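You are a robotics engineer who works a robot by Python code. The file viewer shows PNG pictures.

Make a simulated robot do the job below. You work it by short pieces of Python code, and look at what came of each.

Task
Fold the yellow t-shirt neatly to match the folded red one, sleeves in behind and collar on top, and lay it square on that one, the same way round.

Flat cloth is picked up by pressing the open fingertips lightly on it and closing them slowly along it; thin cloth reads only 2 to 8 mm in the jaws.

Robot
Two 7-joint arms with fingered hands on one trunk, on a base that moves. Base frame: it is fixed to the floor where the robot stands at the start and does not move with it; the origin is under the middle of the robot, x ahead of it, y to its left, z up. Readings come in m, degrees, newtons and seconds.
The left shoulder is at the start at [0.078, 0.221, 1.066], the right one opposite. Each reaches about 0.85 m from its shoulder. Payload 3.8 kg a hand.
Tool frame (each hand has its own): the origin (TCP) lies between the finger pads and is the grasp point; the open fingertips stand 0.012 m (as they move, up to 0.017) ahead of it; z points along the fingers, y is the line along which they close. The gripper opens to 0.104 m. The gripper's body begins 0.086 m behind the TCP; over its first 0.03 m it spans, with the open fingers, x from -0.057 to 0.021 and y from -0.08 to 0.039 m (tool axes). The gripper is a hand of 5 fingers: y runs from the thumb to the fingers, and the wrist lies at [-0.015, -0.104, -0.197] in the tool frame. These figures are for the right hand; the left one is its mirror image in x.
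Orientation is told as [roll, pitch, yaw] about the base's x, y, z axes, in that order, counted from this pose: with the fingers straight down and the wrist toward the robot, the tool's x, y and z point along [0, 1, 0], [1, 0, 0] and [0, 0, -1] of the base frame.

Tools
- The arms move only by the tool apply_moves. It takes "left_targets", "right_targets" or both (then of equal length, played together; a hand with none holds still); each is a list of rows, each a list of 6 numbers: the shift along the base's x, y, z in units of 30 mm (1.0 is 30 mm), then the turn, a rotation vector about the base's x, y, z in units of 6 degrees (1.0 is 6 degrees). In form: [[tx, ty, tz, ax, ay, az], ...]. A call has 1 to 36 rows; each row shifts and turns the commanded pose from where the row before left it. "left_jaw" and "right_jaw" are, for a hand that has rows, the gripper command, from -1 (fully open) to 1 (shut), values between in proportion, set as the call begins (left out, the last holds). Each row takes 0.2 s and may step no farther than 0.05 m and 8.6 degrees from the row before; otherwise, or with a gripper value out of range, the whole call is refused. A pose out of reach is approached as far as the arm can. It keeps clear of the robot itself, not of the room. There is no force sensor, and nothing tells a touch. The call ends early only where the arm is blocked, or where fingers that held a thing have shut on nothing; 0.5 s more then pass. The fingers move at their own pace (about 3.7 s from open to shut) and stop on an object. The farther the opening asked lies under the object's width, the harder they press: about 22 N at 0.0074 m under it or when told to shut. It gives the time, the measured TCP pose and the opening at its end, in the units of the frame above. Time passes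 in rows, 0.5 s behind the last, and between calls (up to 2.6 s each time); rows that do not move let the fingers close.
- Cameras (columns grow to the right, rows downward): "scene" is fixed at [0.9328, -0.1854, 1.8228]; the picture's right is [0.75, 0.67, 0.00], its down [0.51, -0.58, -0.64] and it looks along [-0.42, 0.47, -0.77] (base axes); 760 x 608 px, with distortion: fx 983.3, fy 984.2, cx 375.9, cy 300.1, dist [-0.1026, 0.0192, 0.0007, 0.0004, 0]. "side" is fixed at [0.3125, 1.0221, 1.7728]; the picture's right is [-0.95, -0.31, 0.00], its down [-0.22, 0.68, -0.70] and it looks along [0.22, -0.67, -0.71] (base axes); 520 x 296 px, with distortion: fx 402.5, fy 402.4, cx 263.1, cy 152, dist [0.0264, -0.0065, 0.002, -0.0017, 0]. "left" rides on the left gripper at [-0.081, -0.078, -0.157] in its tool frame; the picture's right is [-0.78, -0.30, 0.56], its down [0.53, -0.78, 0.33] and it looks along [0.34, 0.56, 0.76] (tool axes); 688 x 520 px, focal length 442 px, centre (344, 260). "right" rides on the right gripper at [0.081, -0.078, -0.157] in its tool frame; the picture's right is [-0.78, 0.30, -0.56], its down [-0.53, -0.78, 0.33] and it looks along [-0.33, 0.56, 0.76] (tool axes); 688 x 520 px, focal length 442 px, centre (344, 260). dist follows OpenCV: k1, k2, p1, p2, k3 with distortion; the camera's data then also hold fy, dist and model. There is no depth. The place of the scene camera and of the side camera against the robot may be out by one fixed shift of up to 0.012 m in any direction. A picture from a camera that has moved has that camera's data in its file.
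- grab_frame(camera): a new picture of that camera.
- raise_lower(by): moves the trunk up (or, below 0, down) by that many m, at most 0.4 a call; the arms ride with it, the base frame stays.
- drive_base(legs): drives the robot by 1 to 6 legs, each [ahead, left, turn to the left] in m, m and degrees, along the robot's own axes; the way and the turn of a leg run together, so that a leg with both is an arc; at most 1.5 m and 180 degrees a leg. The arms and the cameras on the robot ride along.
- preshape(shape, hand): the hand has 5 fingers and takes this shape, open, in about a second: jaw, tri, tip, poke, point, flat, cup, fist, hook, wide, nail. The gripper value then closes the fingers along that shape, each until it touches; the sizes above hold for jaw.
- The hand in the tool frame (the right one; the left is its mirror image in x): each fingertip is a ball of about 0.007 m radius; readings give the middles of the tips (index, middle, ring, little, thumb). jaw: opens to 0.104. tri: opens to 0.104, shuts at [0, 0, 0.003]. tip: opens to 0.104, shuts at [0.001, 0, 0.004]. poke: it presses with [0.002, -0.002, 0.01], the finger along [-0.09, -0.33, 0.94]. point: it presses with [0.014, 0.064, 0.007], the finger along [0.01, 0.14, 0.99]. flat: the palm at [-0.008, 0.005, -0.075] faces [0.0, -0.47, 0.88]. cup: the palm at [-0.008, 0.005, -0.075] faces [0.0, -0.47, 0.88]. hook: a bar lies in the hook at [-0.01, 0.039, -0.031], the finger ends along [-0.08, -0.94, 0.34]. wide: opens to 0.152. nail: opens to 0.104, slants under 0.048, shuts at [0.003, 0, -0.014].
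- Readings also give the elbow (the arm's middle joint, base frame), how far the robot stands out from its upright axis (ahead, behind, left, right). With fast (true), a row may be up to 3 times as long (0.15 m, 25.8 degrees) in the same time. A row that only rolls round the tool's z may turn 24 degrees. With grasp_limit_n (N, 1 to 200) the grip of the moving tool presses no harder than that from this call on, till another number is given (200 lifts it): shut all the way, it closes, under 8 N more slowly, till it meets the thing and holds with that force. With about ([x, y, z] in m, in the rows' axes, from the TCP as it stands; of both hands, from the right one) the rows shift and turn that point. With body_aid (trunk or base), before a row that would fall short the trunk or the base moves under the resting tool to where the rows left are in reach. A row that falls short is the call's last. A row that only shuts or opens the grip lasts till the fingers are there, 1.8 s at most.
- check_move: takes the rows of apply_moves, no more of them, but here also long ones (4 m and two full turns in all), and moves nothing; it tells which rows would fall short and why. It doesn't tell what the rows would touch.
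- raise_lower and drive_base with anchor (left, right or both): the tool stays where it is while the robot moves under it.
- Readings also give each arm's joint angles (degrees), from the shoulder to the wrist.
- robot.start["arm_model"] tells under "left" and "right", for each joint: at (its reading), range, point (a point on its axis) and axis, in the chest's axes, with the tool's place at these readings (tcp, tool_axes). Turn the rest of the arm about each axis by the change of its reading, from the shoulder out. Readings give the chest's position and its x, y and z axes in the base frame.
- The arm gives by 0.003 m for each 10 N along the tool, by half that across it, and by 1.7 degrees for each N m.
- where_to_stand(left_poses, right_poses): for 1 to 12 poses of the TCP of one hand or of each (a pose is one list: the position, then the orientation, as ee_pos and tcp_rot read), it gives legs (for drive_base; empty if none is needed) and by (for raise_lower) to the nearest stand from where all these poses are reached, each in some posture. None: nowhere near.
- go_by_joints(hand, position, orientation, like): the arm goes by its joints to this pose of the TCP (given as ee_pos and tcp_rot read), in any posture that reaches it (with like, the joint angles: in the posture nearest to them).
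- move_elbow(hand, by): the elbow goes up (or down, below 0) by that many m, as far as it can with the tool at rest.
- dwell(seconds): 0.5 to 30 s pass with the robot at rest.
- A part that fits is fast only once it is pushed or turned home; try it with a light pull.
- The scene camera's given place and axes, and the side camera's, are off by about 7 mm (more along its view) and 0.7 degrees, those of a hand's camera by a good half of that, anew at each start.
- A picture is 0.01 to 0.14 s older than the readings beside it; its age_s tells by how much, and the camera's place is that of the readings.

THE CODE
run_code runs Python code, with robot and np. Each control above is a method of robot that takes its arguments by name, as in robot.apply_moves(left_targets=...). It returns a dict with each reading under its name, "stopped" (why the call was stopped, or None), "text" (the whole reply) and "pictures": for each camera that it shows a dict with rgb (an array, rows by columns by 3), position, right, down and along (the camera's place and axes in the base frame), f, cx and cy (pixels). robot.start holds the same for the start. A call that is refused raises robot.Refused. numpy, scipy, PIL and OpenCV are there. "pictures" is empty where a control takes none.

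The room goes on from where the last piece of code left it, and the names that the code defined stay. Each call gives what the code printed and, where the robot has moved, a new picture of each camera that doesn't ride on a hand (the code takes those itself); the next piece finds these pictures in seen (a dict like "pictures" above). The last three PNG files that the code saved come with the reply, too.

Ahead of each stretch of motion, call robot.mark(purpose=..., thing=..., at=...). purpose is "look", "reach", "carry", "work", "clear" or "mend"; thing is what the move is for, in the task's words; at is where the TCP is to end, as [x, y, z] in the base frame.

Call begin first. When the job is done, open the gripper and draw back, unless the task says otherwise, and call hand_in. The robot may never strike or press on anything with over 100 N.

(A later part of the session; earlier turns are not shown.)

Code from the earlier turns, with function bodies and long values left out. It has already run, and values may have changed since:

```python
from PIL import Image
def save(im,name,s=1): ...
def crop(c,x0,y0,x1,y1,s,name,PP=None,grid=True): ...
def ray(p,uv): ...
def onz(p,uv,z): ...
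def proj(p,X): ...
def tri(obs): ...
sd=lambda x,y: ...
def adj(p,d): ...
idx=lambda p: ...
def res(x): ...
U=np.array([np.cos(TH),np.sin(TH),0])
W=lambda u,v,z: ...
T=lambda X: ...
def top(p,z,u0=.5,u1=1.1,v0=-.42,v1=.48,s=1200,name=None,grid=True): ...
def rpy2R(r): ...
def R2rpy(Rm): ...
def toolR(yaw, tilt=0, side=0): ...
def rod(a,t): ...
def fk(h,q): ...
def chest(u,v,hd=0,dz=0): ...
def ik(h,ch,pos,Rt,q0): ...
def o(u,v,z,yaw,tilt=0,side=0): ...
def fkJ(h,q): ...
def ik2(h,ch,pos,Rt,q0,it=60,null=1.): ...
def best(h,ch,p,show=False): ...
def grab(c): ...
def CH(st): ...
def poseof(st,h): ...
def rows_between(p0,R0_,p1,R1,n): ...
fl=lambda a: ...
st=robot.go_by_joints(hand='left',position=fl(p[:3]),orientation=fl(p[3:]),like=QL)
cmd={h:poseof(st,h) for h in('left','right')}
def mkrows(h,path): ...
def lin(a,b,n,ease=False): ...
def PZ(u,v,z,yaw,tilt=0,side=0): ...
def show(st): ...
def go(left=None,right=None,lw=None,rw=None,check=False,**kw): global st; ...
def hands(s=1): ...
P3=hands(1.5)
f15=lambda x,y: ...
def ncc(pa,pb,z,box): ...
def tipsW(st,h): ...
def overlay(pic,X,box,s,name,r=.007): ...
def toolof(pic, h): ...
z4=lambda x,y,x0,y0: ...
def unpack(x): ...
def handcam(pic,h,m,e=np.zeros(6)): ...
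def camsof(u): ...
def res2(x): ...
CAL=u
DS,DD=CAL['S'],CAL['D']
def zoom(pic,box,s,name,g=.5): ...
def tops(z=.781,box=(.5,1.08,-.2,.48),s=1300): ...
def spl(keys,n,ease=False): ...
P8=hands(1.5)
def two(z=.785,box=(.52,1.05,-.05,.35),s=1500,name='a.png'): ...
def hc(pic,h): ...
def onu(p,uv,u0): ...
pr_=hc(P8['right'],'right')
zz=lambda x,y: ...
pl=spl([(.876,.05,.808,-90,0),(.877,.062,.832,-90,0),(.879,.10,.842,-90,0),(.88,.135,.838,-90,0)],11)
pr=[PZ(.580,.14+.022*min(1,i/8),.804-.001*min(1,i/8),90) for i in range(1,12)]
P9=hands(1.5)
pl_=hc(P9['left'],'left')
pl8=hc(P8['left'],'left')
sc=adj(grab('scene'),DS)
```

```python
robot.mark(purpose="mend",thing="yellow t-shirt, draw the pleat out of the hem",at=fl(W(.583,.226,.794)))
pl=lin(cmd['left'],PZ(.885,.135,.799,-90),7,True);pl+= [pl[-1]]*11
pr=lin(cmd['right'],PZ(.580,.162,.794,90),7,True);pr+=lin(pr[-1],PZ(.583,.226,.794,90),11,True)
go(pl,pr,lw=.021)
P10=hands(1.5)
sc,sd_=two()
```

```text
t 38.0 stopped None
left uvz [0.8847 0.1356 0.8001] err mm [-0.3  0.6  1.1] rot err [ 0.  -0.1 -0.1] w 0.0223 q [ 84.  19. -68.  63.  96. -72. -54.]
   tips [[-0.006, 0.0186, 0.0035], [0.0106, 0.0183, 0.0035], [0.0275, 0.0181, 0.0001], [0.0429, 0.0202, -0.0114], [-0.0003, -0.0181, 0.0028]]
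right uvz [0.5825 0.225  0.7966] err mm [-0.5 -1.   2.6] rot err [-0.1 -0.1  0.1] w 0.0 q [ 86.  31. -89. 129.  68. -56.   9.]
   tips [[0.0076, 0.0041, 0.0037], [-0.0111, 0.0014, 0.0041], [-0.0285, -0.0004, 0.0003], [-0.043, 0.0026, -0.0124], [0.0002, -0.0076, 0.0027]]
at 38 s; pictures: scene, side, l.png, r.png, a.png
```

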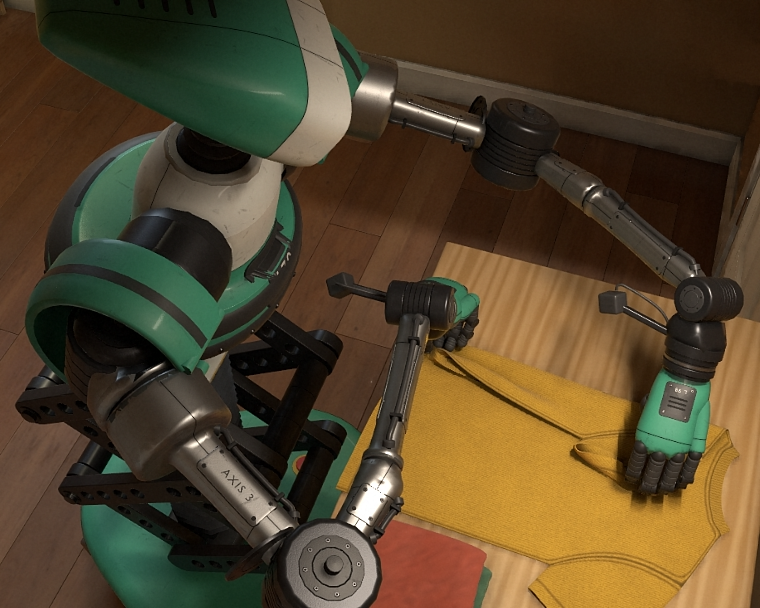

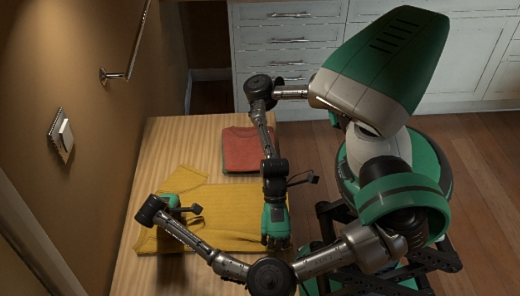

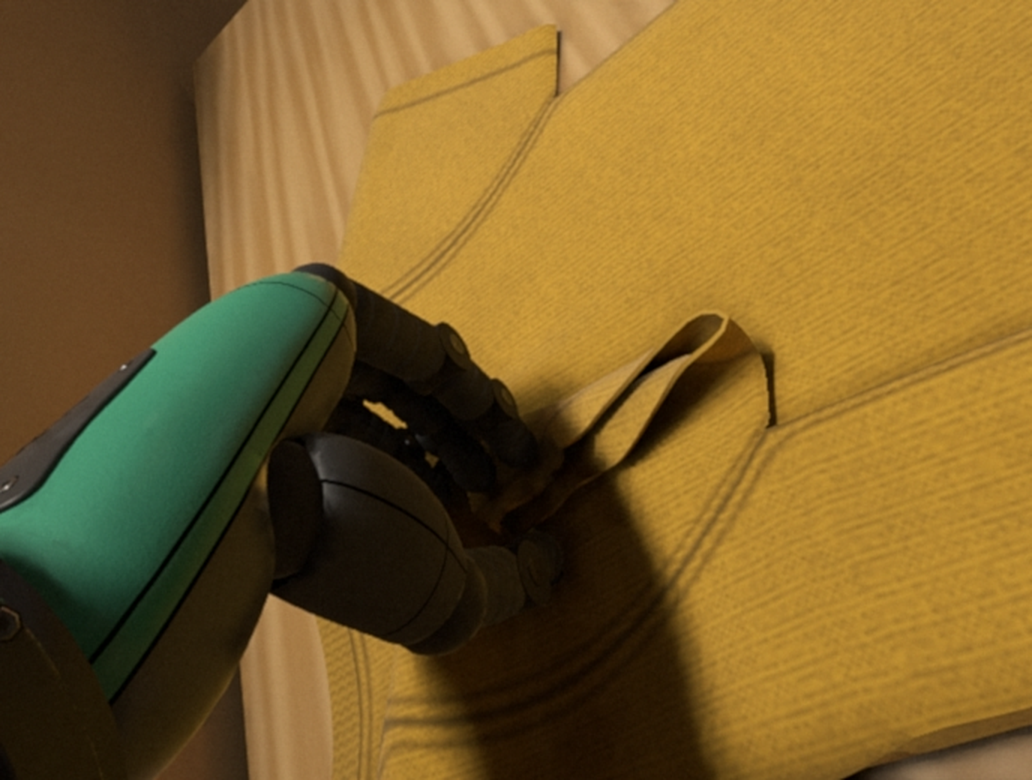

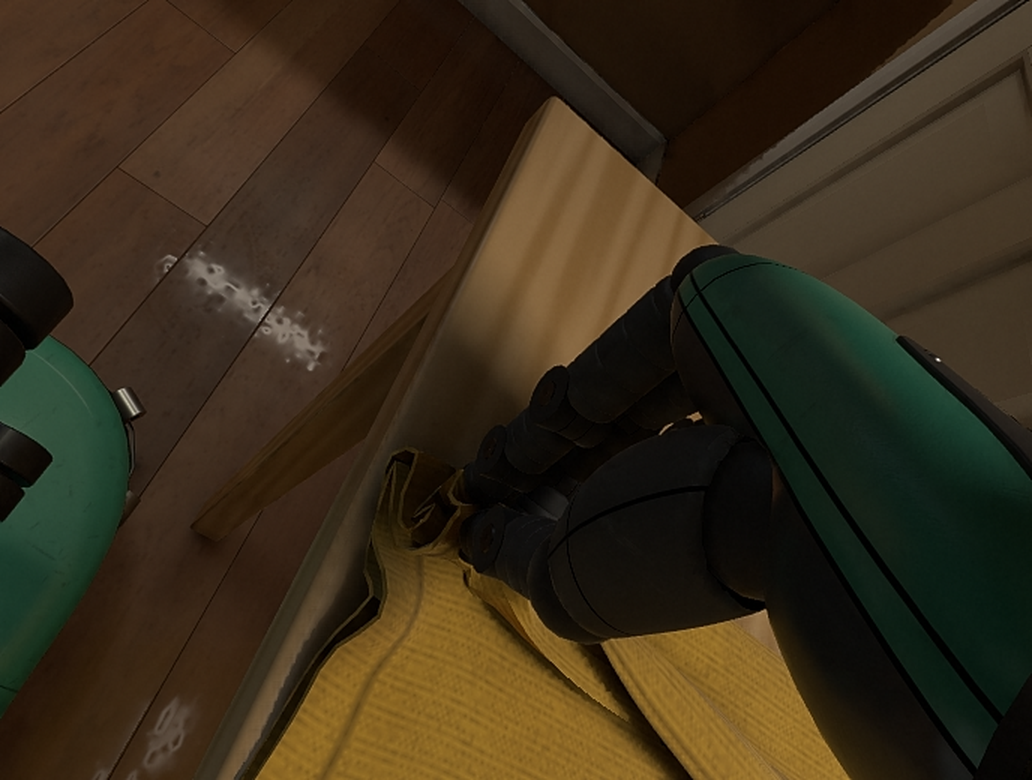

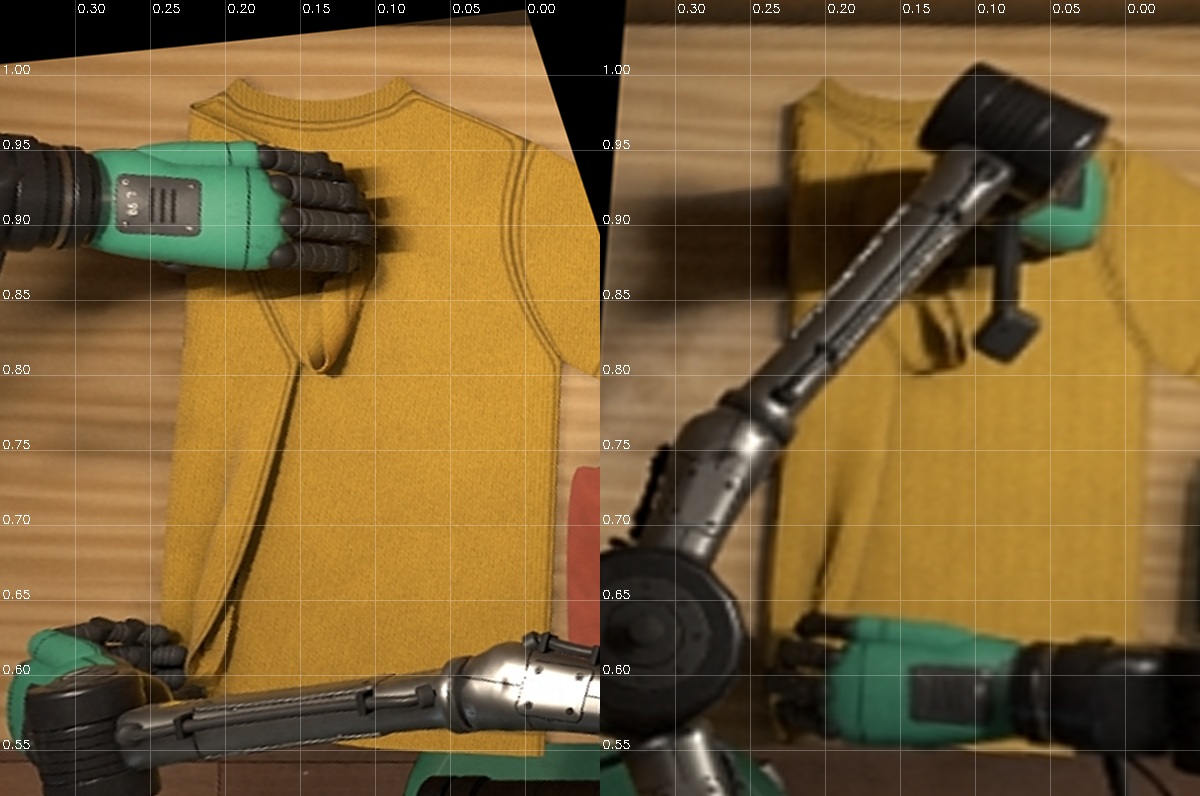

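```python
robot.mark(purpose="mend",thing="yellow t-shirt, lay hem edge and cuff flat",at=fl(W(.581,.183,.802)))
pl=[PZ(.885,.135-.008*min(1,i/4),.799,-90) for i in range(1,12)]
pr=spl([(.583,.226,.794,90,0),(.583,.222,.812,90,4),(.582,.203,.818,90,14),(.581,.184,.803,90,24)],11)
go(pl,pr,lw=0)
P11=hands(1.5)
a=zoom(P11['left'],(270,200,560,440),3,None,.45);b=zoom(P11['right'],(200,250,460,490),3,None,.45)
Image.fromarray(np.hstack([a,b])).save('a.png')
```

```text
t 40.7 stopped None
left uvz [0.8855 0.127  0.8003] err mm [ 0.5 -0.   1.3] rot err [ 0.  -0.1 -0.1] w 0.0 q [ 85.  18. -68.  62.  96. -71. -54.]
   tips [[-0.0072, 0.002, 0.0041], [0.012, 0.0046, 0.0042], [0.0283, -0.0003, 0.0009], [0.042, 0.0028, -0.0118], [0.001, -0.0044, 0.0038]]
right uvz [0.5806 0.1839 0.804 ] err mm [-0.4 -0.1  1. ] rot err [ 0.1 -0.2 -0.1] w 0.0 q [ 74.  56. -88. 137.  78. -27. -18.]
   tips [[0.0076, 0.0041, 0.0037], [-0.0111, 0.0014, 0.0041], [-0.0285, -0.0004, 0.0003], [-0.043, 0.0026, -0.0124], [0.0002, -0.0076, 0.0027]]
at 41 s; pictures: scene, side, l.png, r.png, a.png
```

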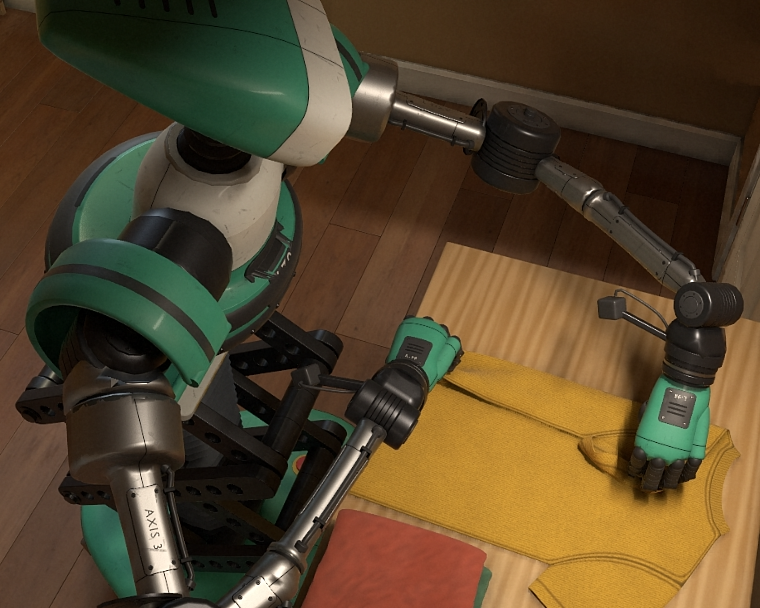

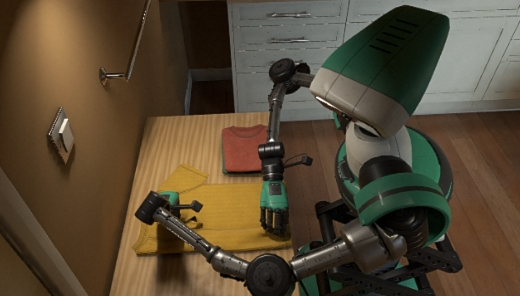

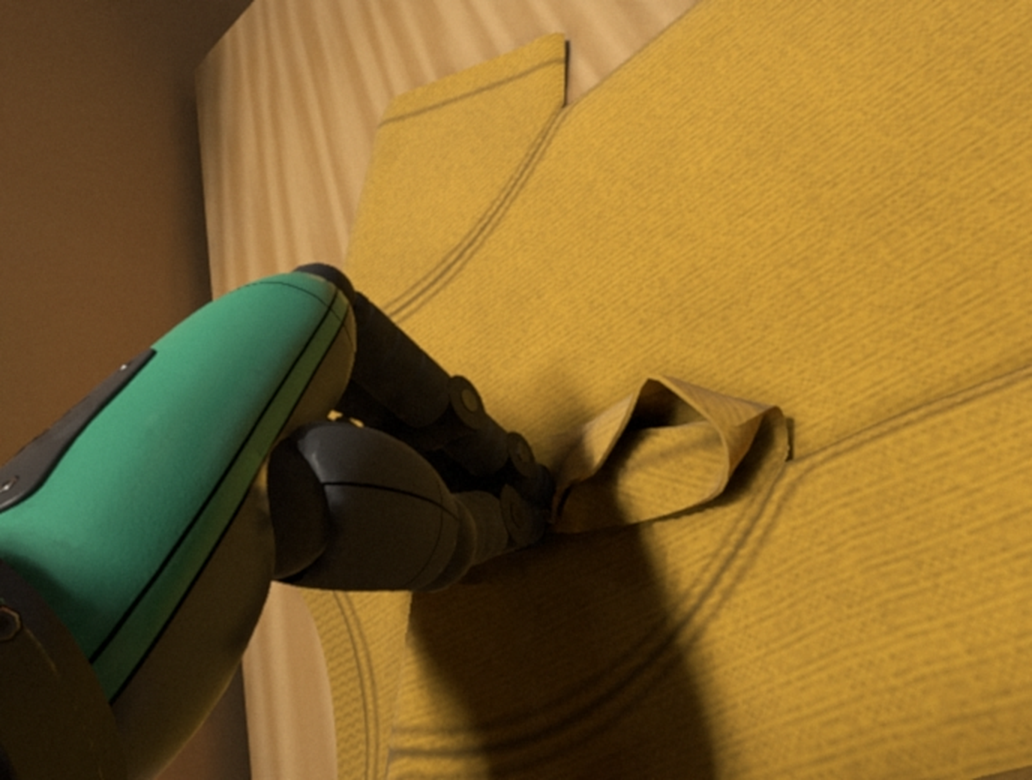

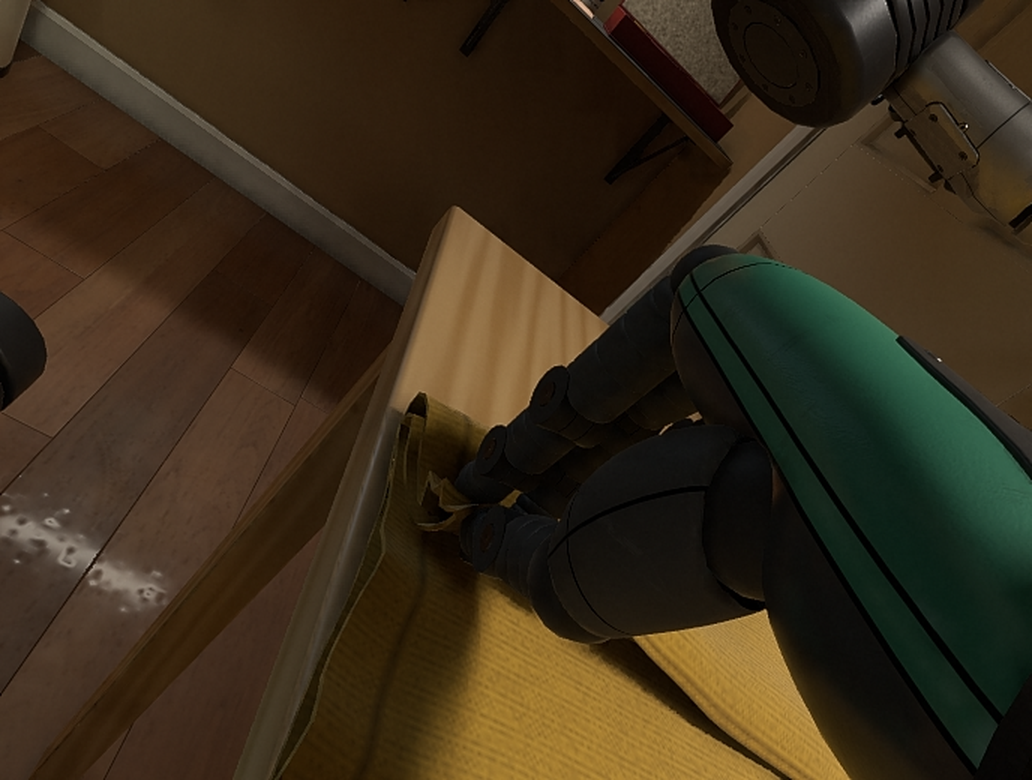

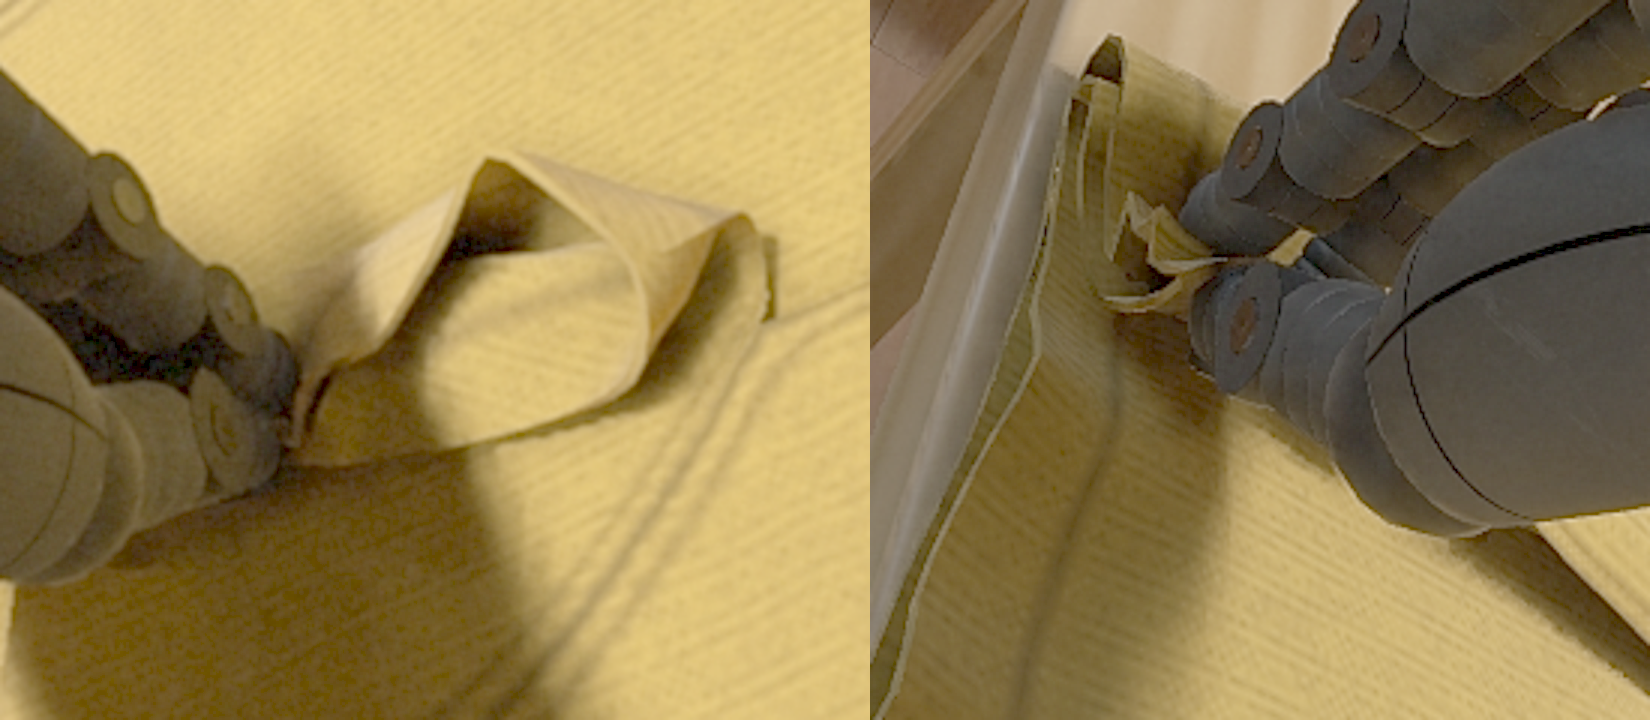

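```python
robot.mark(purpose="mend",thing="yellow t-shirt, turn the left cuff flat",at=fl(W(.885,.075,.804)))
pl=spl([(.885,.127,.799,-90,0),(.885,.122,.818,-90,-3),(.885,.098,.826,-90,-14),(.885,.074,.805,-90,-26)],11)
go(pl,None)
P12=hands(1.5)
sc,sd_=two()
print(T(onz(hc(P12['right'],'right'),f15(418,394),.79)))
```

```text
t 43.4 stopped None
left uvz [0.886  0.074  0.8046] err mm [ 1.  -0.  -0.4] rot err [-0.   0.1 -0.1] w 0.0 q [ 99.  -9. -86.  34.  92. -81. -48.]
   tips [[-0.0072, 0.002, 0.0041], [0.0119, 0.0042, 0.0048], [0.0283, -0.0003, 0.0009], [0.042, 0.0028, -0.0118], [0.002, -0.0052, 0.0037]]
right uvz [0.5809 0.1837 0.8033] err mm [-0.1 -0.3  0.3] rot err [-0.1 -0.1 -0. ] w 0.0 q [ 74.  56. -88. 138.  78. -27. -18.]
   tips [[0.0076, 0.0041, 0.0037], [-0.0111, 0.0014, 0.0041], [-0.0285, -0.0004, 0.0003], [-0.043, 0.0026, -0.0124], [0.0002, -0.0076, 0.0027]]
[0.55401501 0.22955675 0.79      ]
at 44 s; pictures: scene, side, l.png, r.png, a.png
```

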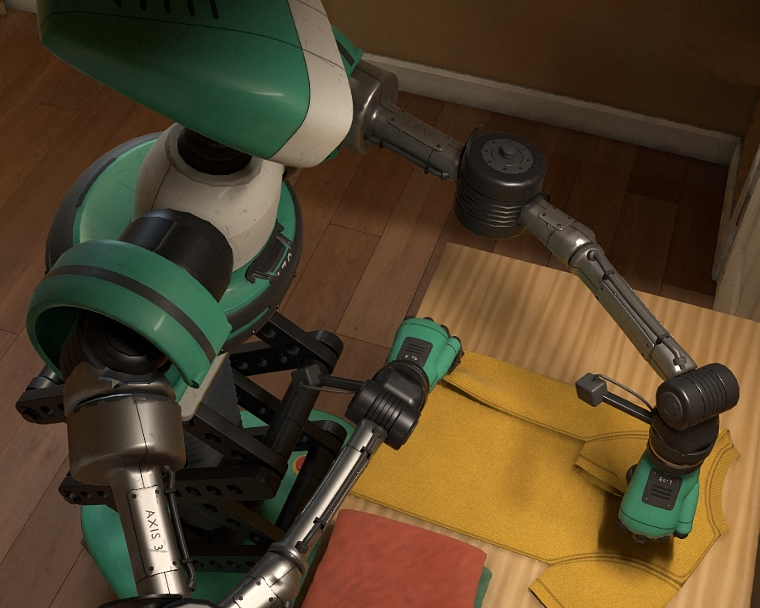

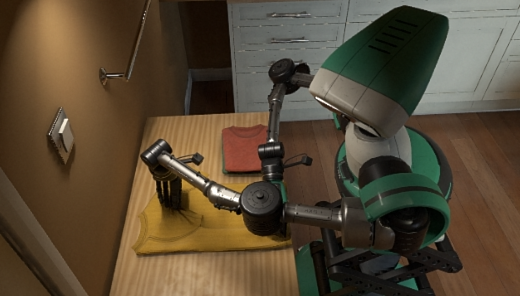

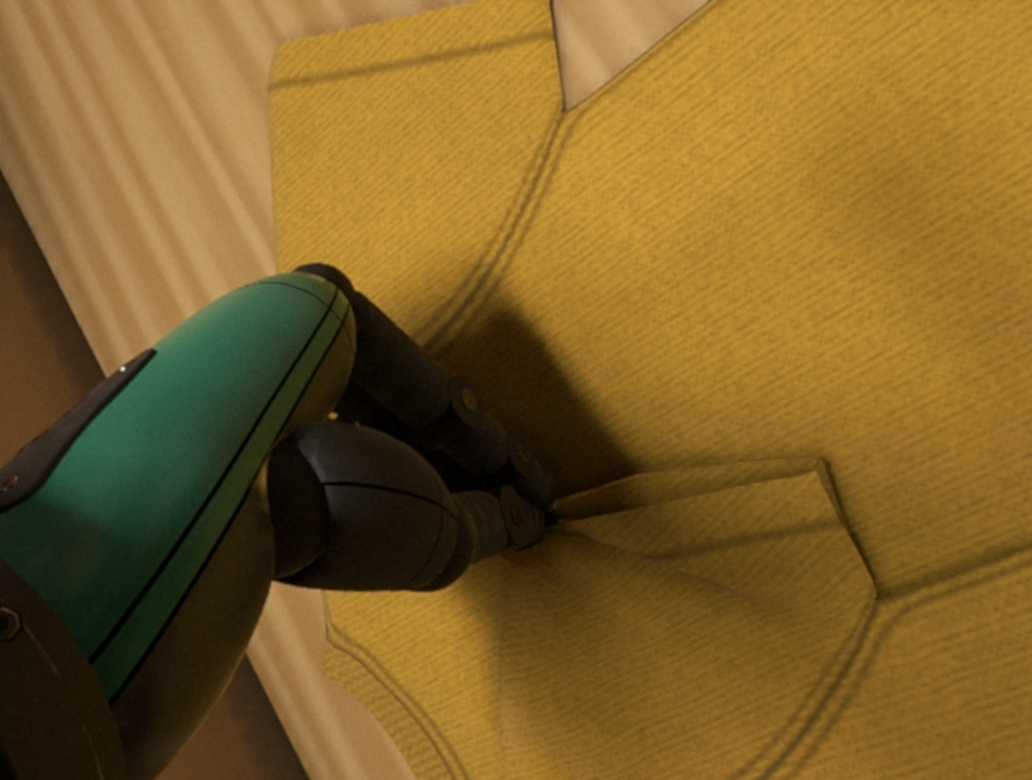

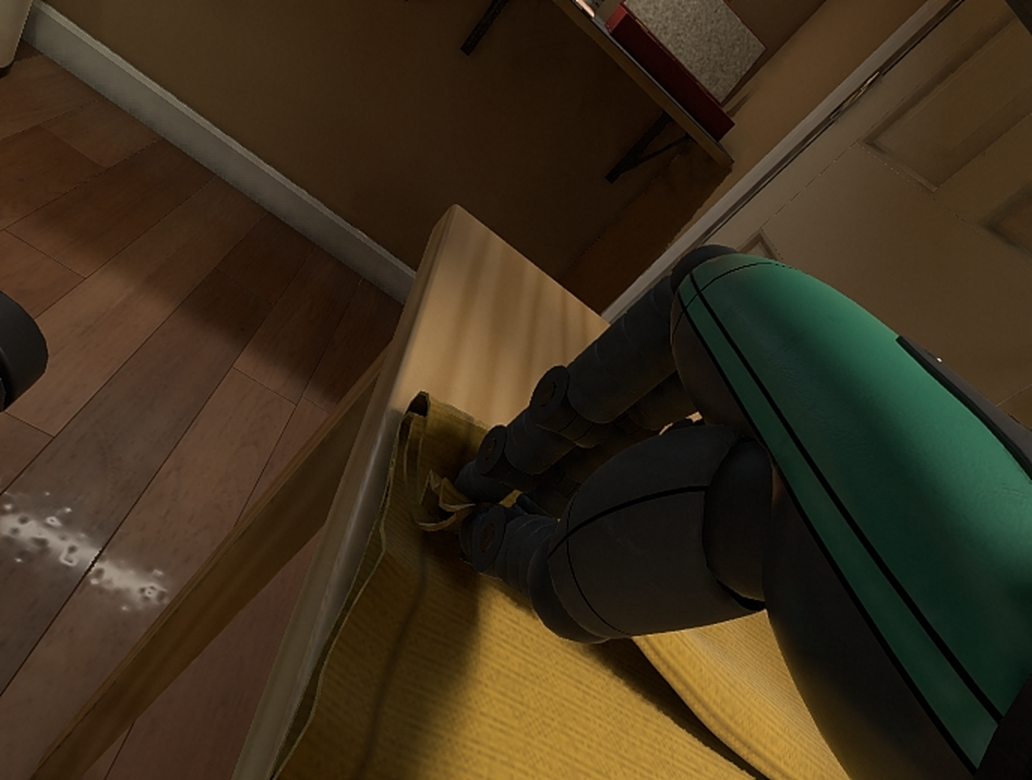

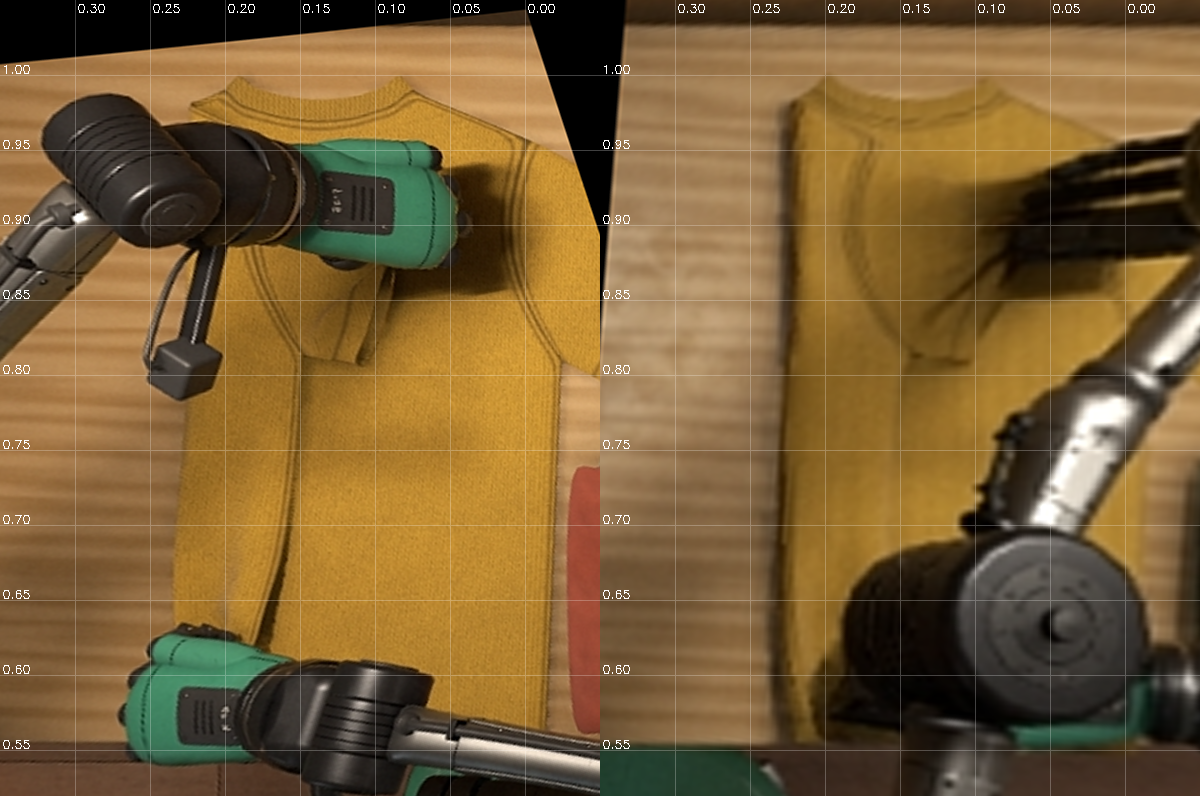

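```python
# finger outline in the tool frame (right hand), from its own camera
def intool(pic,h,uv,x0):
    q=hc(pic,h);pt,Rt=q['T'];o_,v=ray(q,uv);o_=Rt.T@(o_-pt);v=Rt.T@v;return (o_+v*(x0-o_[0])/v[0]).round(4)
for nm_,pic,uv in[('DIP .038',P3['right'],f15(518,380)),('PIP .038',P3['right'],f15(570,325)),('DIP shut',P12['right'],f15(492,452)),('PIP shut',P12['right'],f15(549,393)),('thumb IP',P3['right'],f15(463,617))]:
    print(nm_,intool(pic,'right',uv,.013))
robot.mark(purpose="clear",thing="yellow t-shirt, let go of left side",at=fl(W(.87,.085,.865)))
pl=spl([(.885,.074,.805,-90,-26),(.885,.072,.808,-90,-24),(.885,.068,.818,-90,-20),(.88,.07,.845,-90,-12),(.86,.09,.872,-90,-5)],11)
pr=spl([(.581,.184,.803,90,24),(.581,.182,.807,90,22),(.581,.178,.818,90,18),(.585,.16,.845,90,10),(.60,.11,.872,90,3)],11)
go(pl,pr,lw=.021,rw=.021)
robot.mark(purpose="reach",thing="yellow t-shirt, right sleeve and right hem corner",at=fl(W(.868,-.085,.79)))
pl=spl([(.86,.09,.872,-90,-5),(.83,.12,.885,-90,0),(.75,.13,.885,-90,0),(.63,.08,.87,-90,0),(.578,.012,.835,-90,0)],16)
pr=spl([(.60,.11,.872,90,3),(.64,-.0,.885,90,0),(.73,-.07,.885,90,0),(.84,-.085,.86,90,0),(.868,-.085,.825,90,0)],16)
go(pl,pr,check=True)
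```

```text
DIP .038 [ 0.013   0.0337 -0.0098]
PIP .038 [ 0.013   0.0444 -0.0298]
DIP shut [ 0.013   0.0083 -0.0104]
PIP shut [ 0.013   0.0199 -0.0308]
thumb IP [ 0.013  -0.0385 -0.0261]
t 46.6 stopped None
left uvz [0.8609 0.0902 0.8714] err mm [ 0.9  0.2 -0.6] rot err [ 0.  -0.1 -0.1] w 0.0214 q [ 95.  15. -74.  68.  98. -75. -41.]
   tips [[-0.0064, 0.0179, 0.0038], [0.0104, 0.0187, 0.0039], [0.0286, 0.0181, 0.0008], [0.0432, 0.0201, -0.0121], [-0.0001, -0.0188, 0.0036]]
right uvz [0.5991 0.1096 0.8722] err mm [-0.9 -0.4  0.2] rot err [ 0.4 -0.1 -0.1] w 0.0218 q [ 91.  60. -78. 141.  94. -56. -12.]
   tips [[0.0059, 0.0176, 0.0042], [-0.0106, 0.0183, 0.0039], [-0.0286, 0.0173, -0.0006], [-0.0415, 0.0194, -0.012], [-0.0006, -0.019, 0.003]]
every row is in reach
left fingertips at the last pose, as now bent (base frame): [[0.531, 0.214, 0.831], [0.547, 0.22, 0.831], [0.562, 0.227, 0.835], [0.577, 0.231, 0.847], [0.522, 0.25, 0.832]]
right fingertips at the last pose, as now bent (base frame): [[0.821, 0.267, 0.822], [0.837, 0.274, 0.822], [0.853, 0.28, 0.826], [0.865, 0.288, 0.838], [0.841, 0.236, 0.823]]
at 47 s; pictures: scene, side
```

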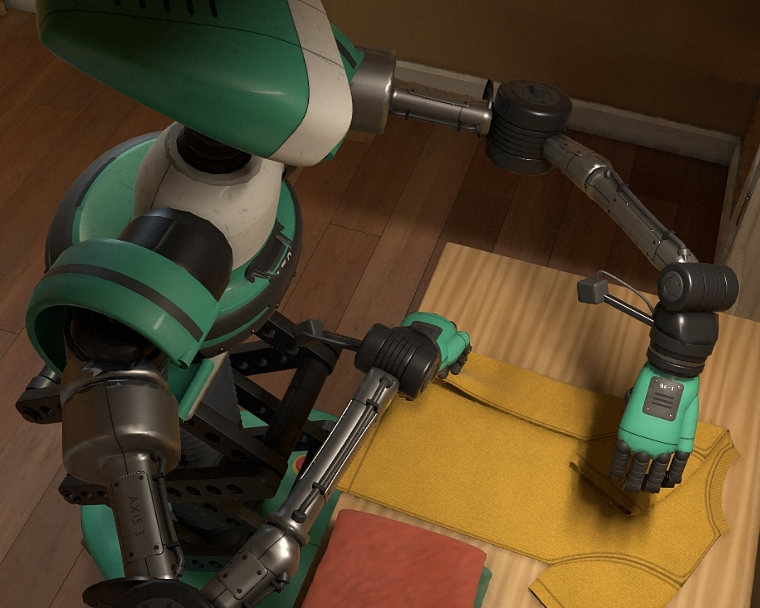

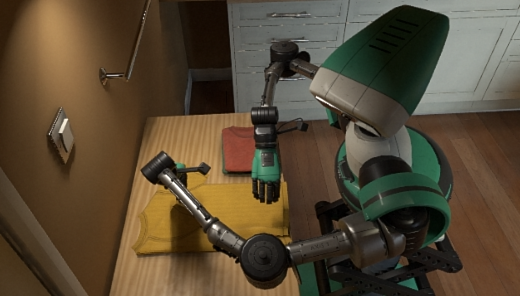

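```python
P13=hands(1.5)
sc,sd_=two()
```

```text
at 47 s; pictures: l.png, r.png, a.png
```

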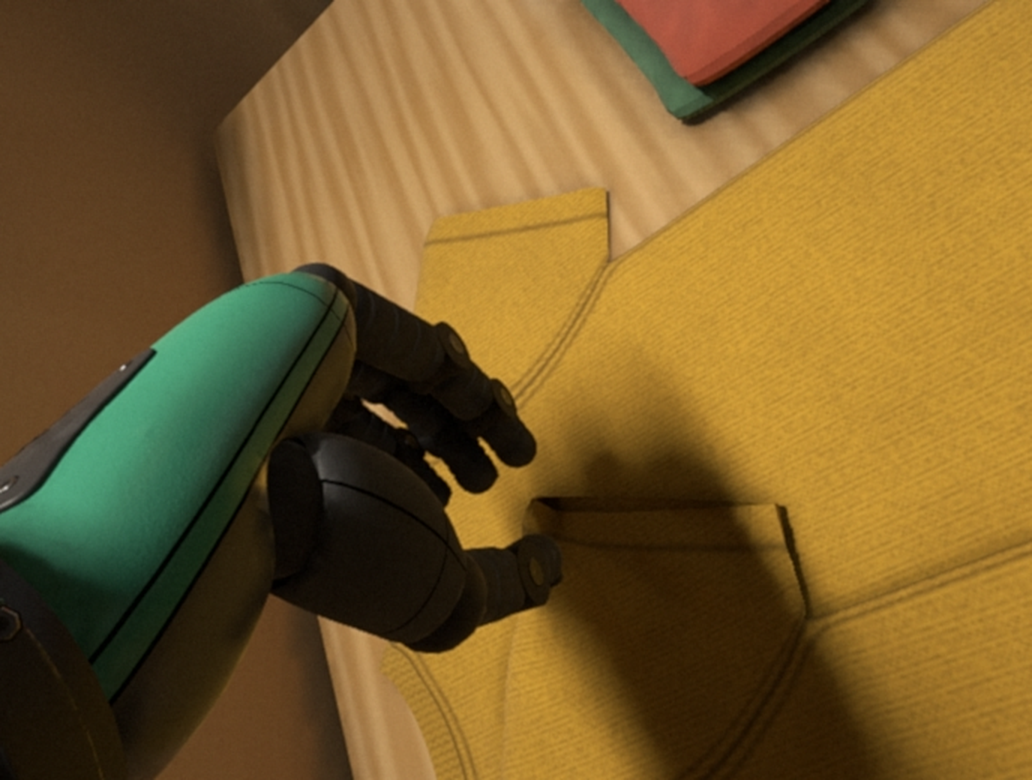

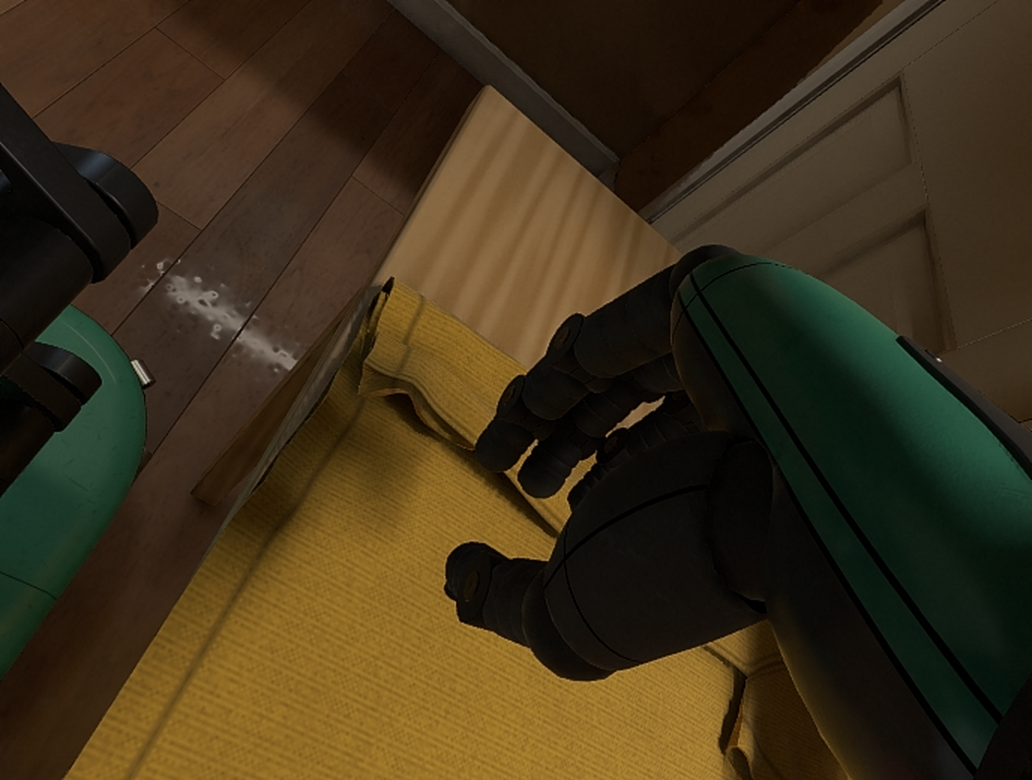

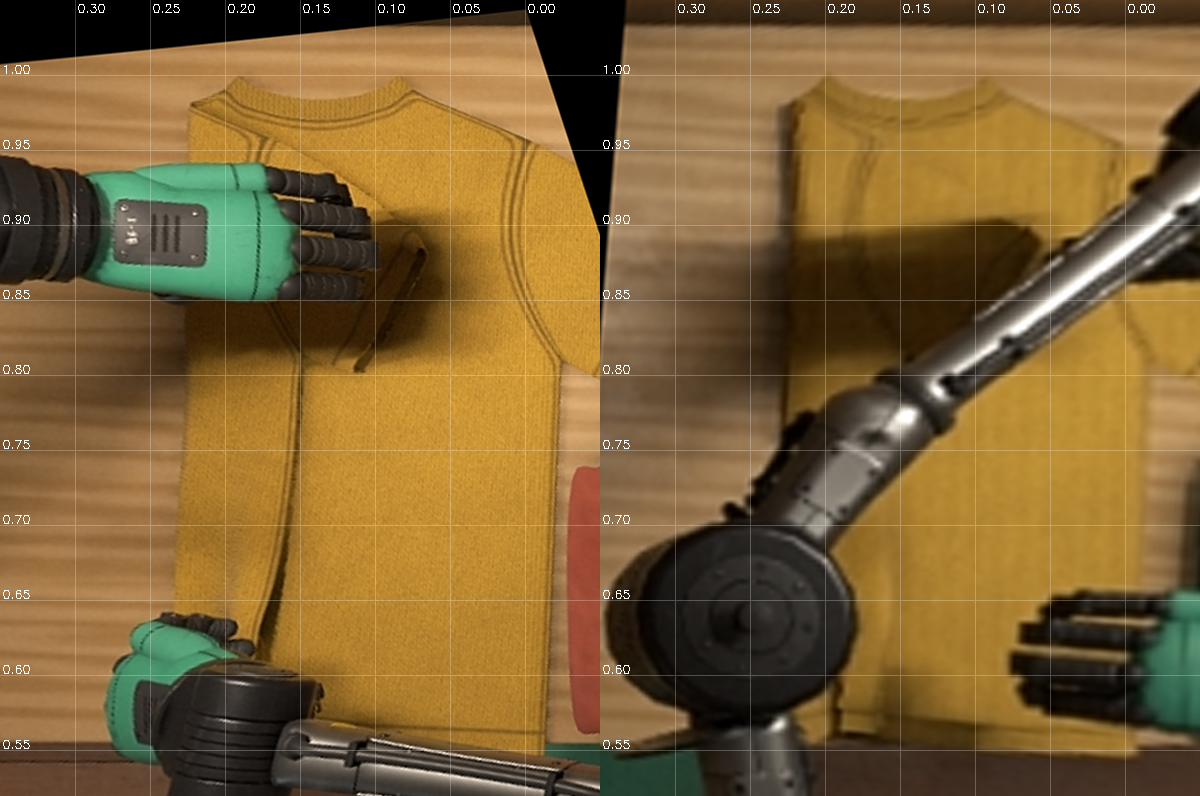

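```python
go(pl,pr)
P14=hands(1.5)
a=top(hc(P14['left'],'left'),.781,.51,.70,-.09,.12,3500);b=top(hc(P14['right'],'right'),.781,.77,.96,-.17,.04,3500)
Image.fromarray(np.hstack([a[:660],b[:660]])).save('a.png')
```

```text
t 50.2 stopped None
left uvz [0.5783 0.0116 0.8356] err mm [ 0.3 -0.4  0.6] rot err [0.  0.2 0. ] w 0.0214 q [ 88.  22. -84. 125.  71. -62.  13.]
   tips [[-0.0064, 0.0179, 0.0038], [0.0104, 0.0187, 0.0039], [0.0286, 0.0181, 0.0008], [0.0432, 0.0201, -0.0121], [-0.0001, -0.0188, 0.0036]]
right uvz [ 0.8676 -0.0852  0.8251] err mm [-0.4 -0.2  0.1] rot err [ 0.1 -0.1 -0. ] w 0.0218 q [ 90.  49. -75.  72. 115. -78. -71.]
   tips [[0.0059, 0.0176, 0.0042], [-0.0106, 0.0183, 0.0039], [-0.0286, 0.0173, -0.0006], [-0.0415, 0.0194, -0.012], [-0.0006, -0.019, 0.003]]
at 50 s; pictures: scene, side, l.png, r.png, a.png
```

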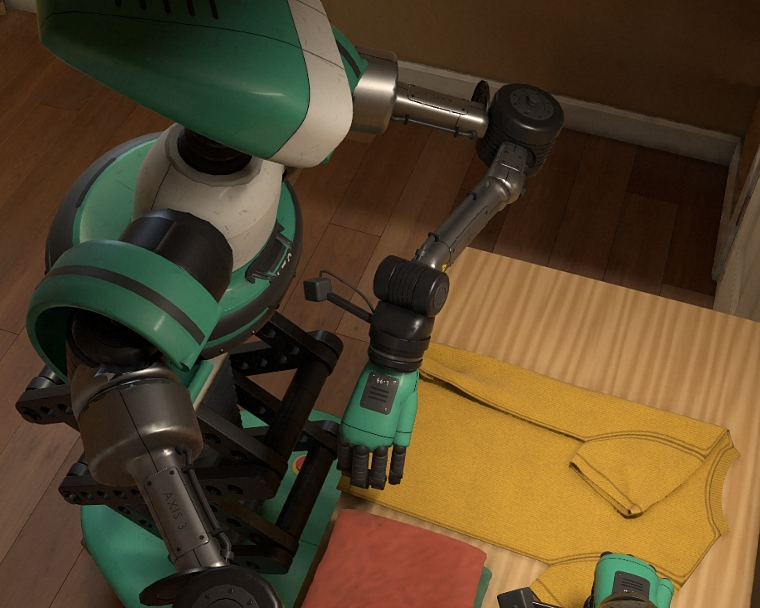

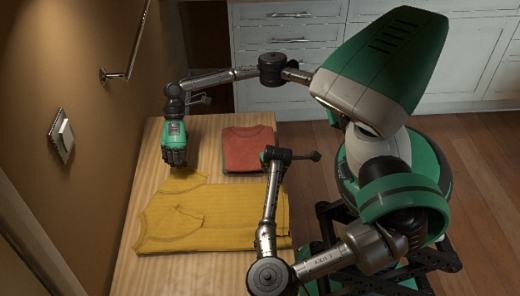

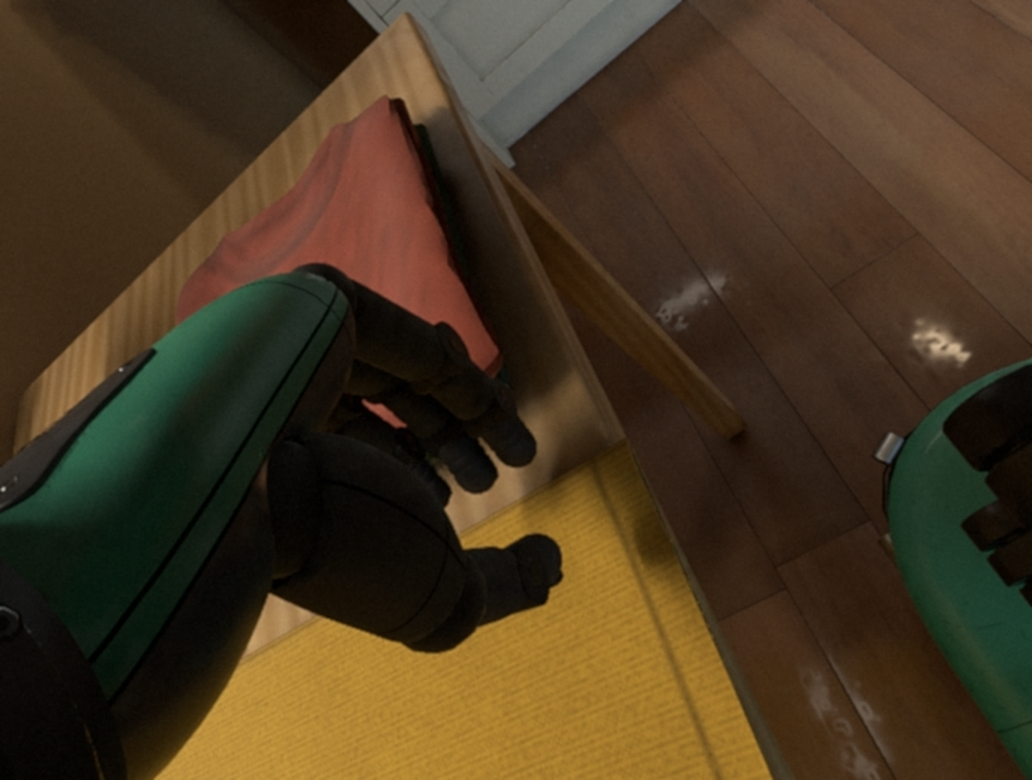

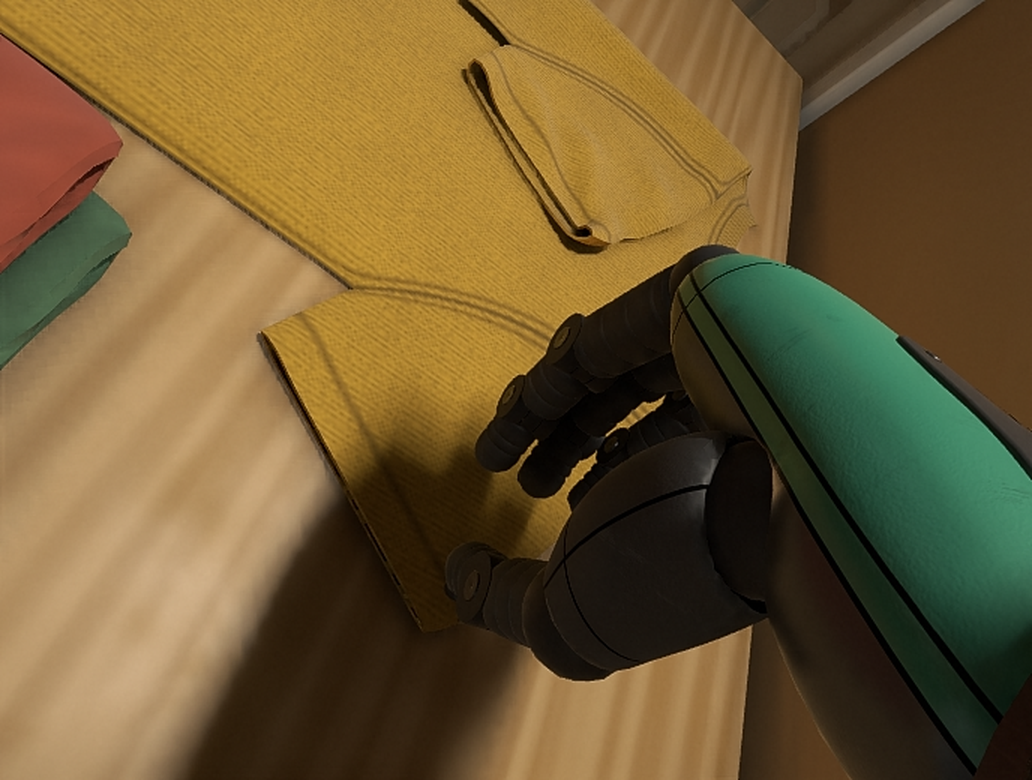

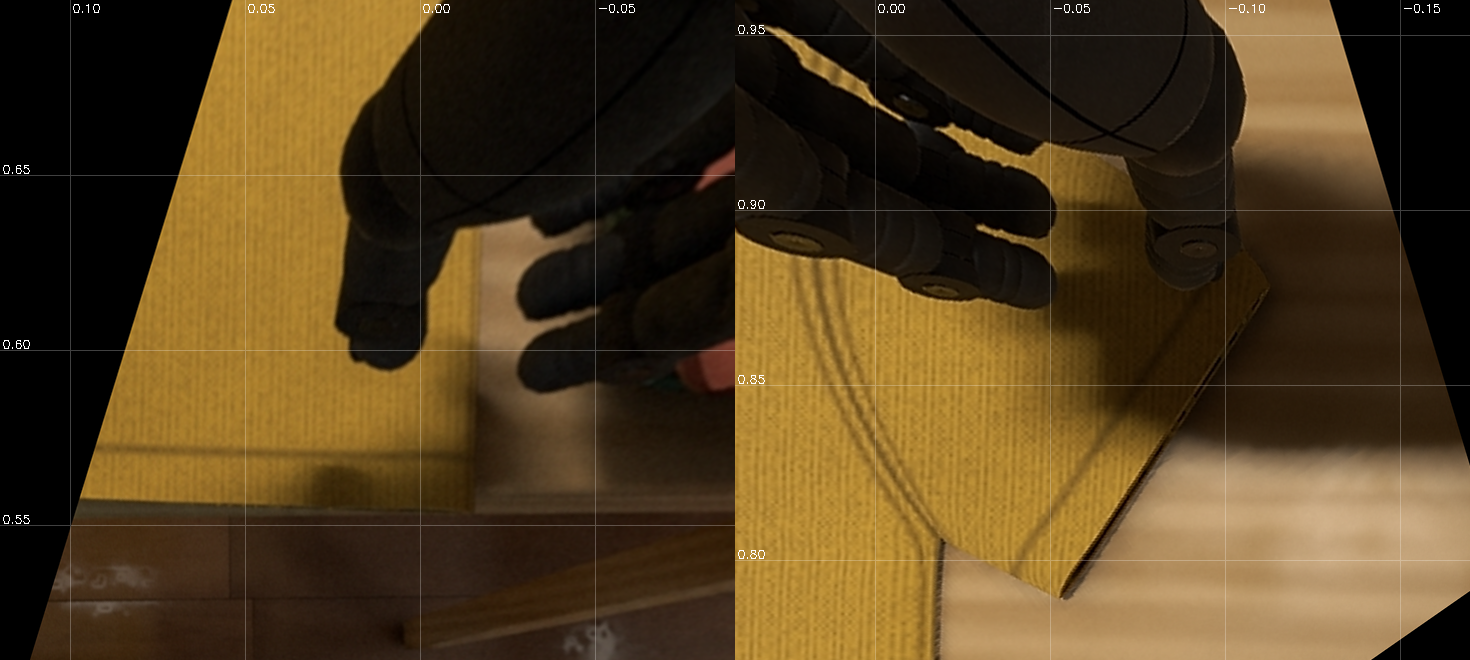

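```python
go(lin(cmd['left'],PZ(.583,.005,.791,-90),6,True),lin(cmd['right'],PZ(.866,-.088,.791,90),6,True))
P15=hands(1.5)
a=zoom(P15['left'],(240,220,500,460),3,None,.45);b=zoom(P15['right'],(180,220,440,460),3,None,.45)
Image.fromarray(np.hstack([a,b])).save('a.png')
```

```text
t 51.9 stopped None
left uvz [0.5827 0.0052 0.7952] err mm [-0.3  0.2  4.2] rot err [ 0.1  0.1 -0.1] w 0.0219 q [ 85.  21. -88. 122.  66. -58.  11.]
   tips [[-0.0064, 0.0179, 0.0038], [0.0105, 0.017, 0.0046], [0.0286, 0.0181, 0.0008], [0.0432, 0.0201, -0.0121], [-0.0001, -0.0188, 0.0036]]
right uvz [ 0.8655 -0.0879  0.7916] err mm [-0.5  0.1  0.6] rot err [ 0.1 -0.1 -0.1] w 0.0218 q [ 87.  49. -77.  71. 115. -75. -74.]
   tips [[0.0059, 0.0176, 0.0042], [-0.0106, 0.0183, 0.0039], [-0.0286, 0.0173, -0.0006], [-0.0415, 0.0194, -0.012], [-0.0006, -0.019, 0.003]]
at 52 s; pictures: scene, side, l.png, r.png, a.png
```

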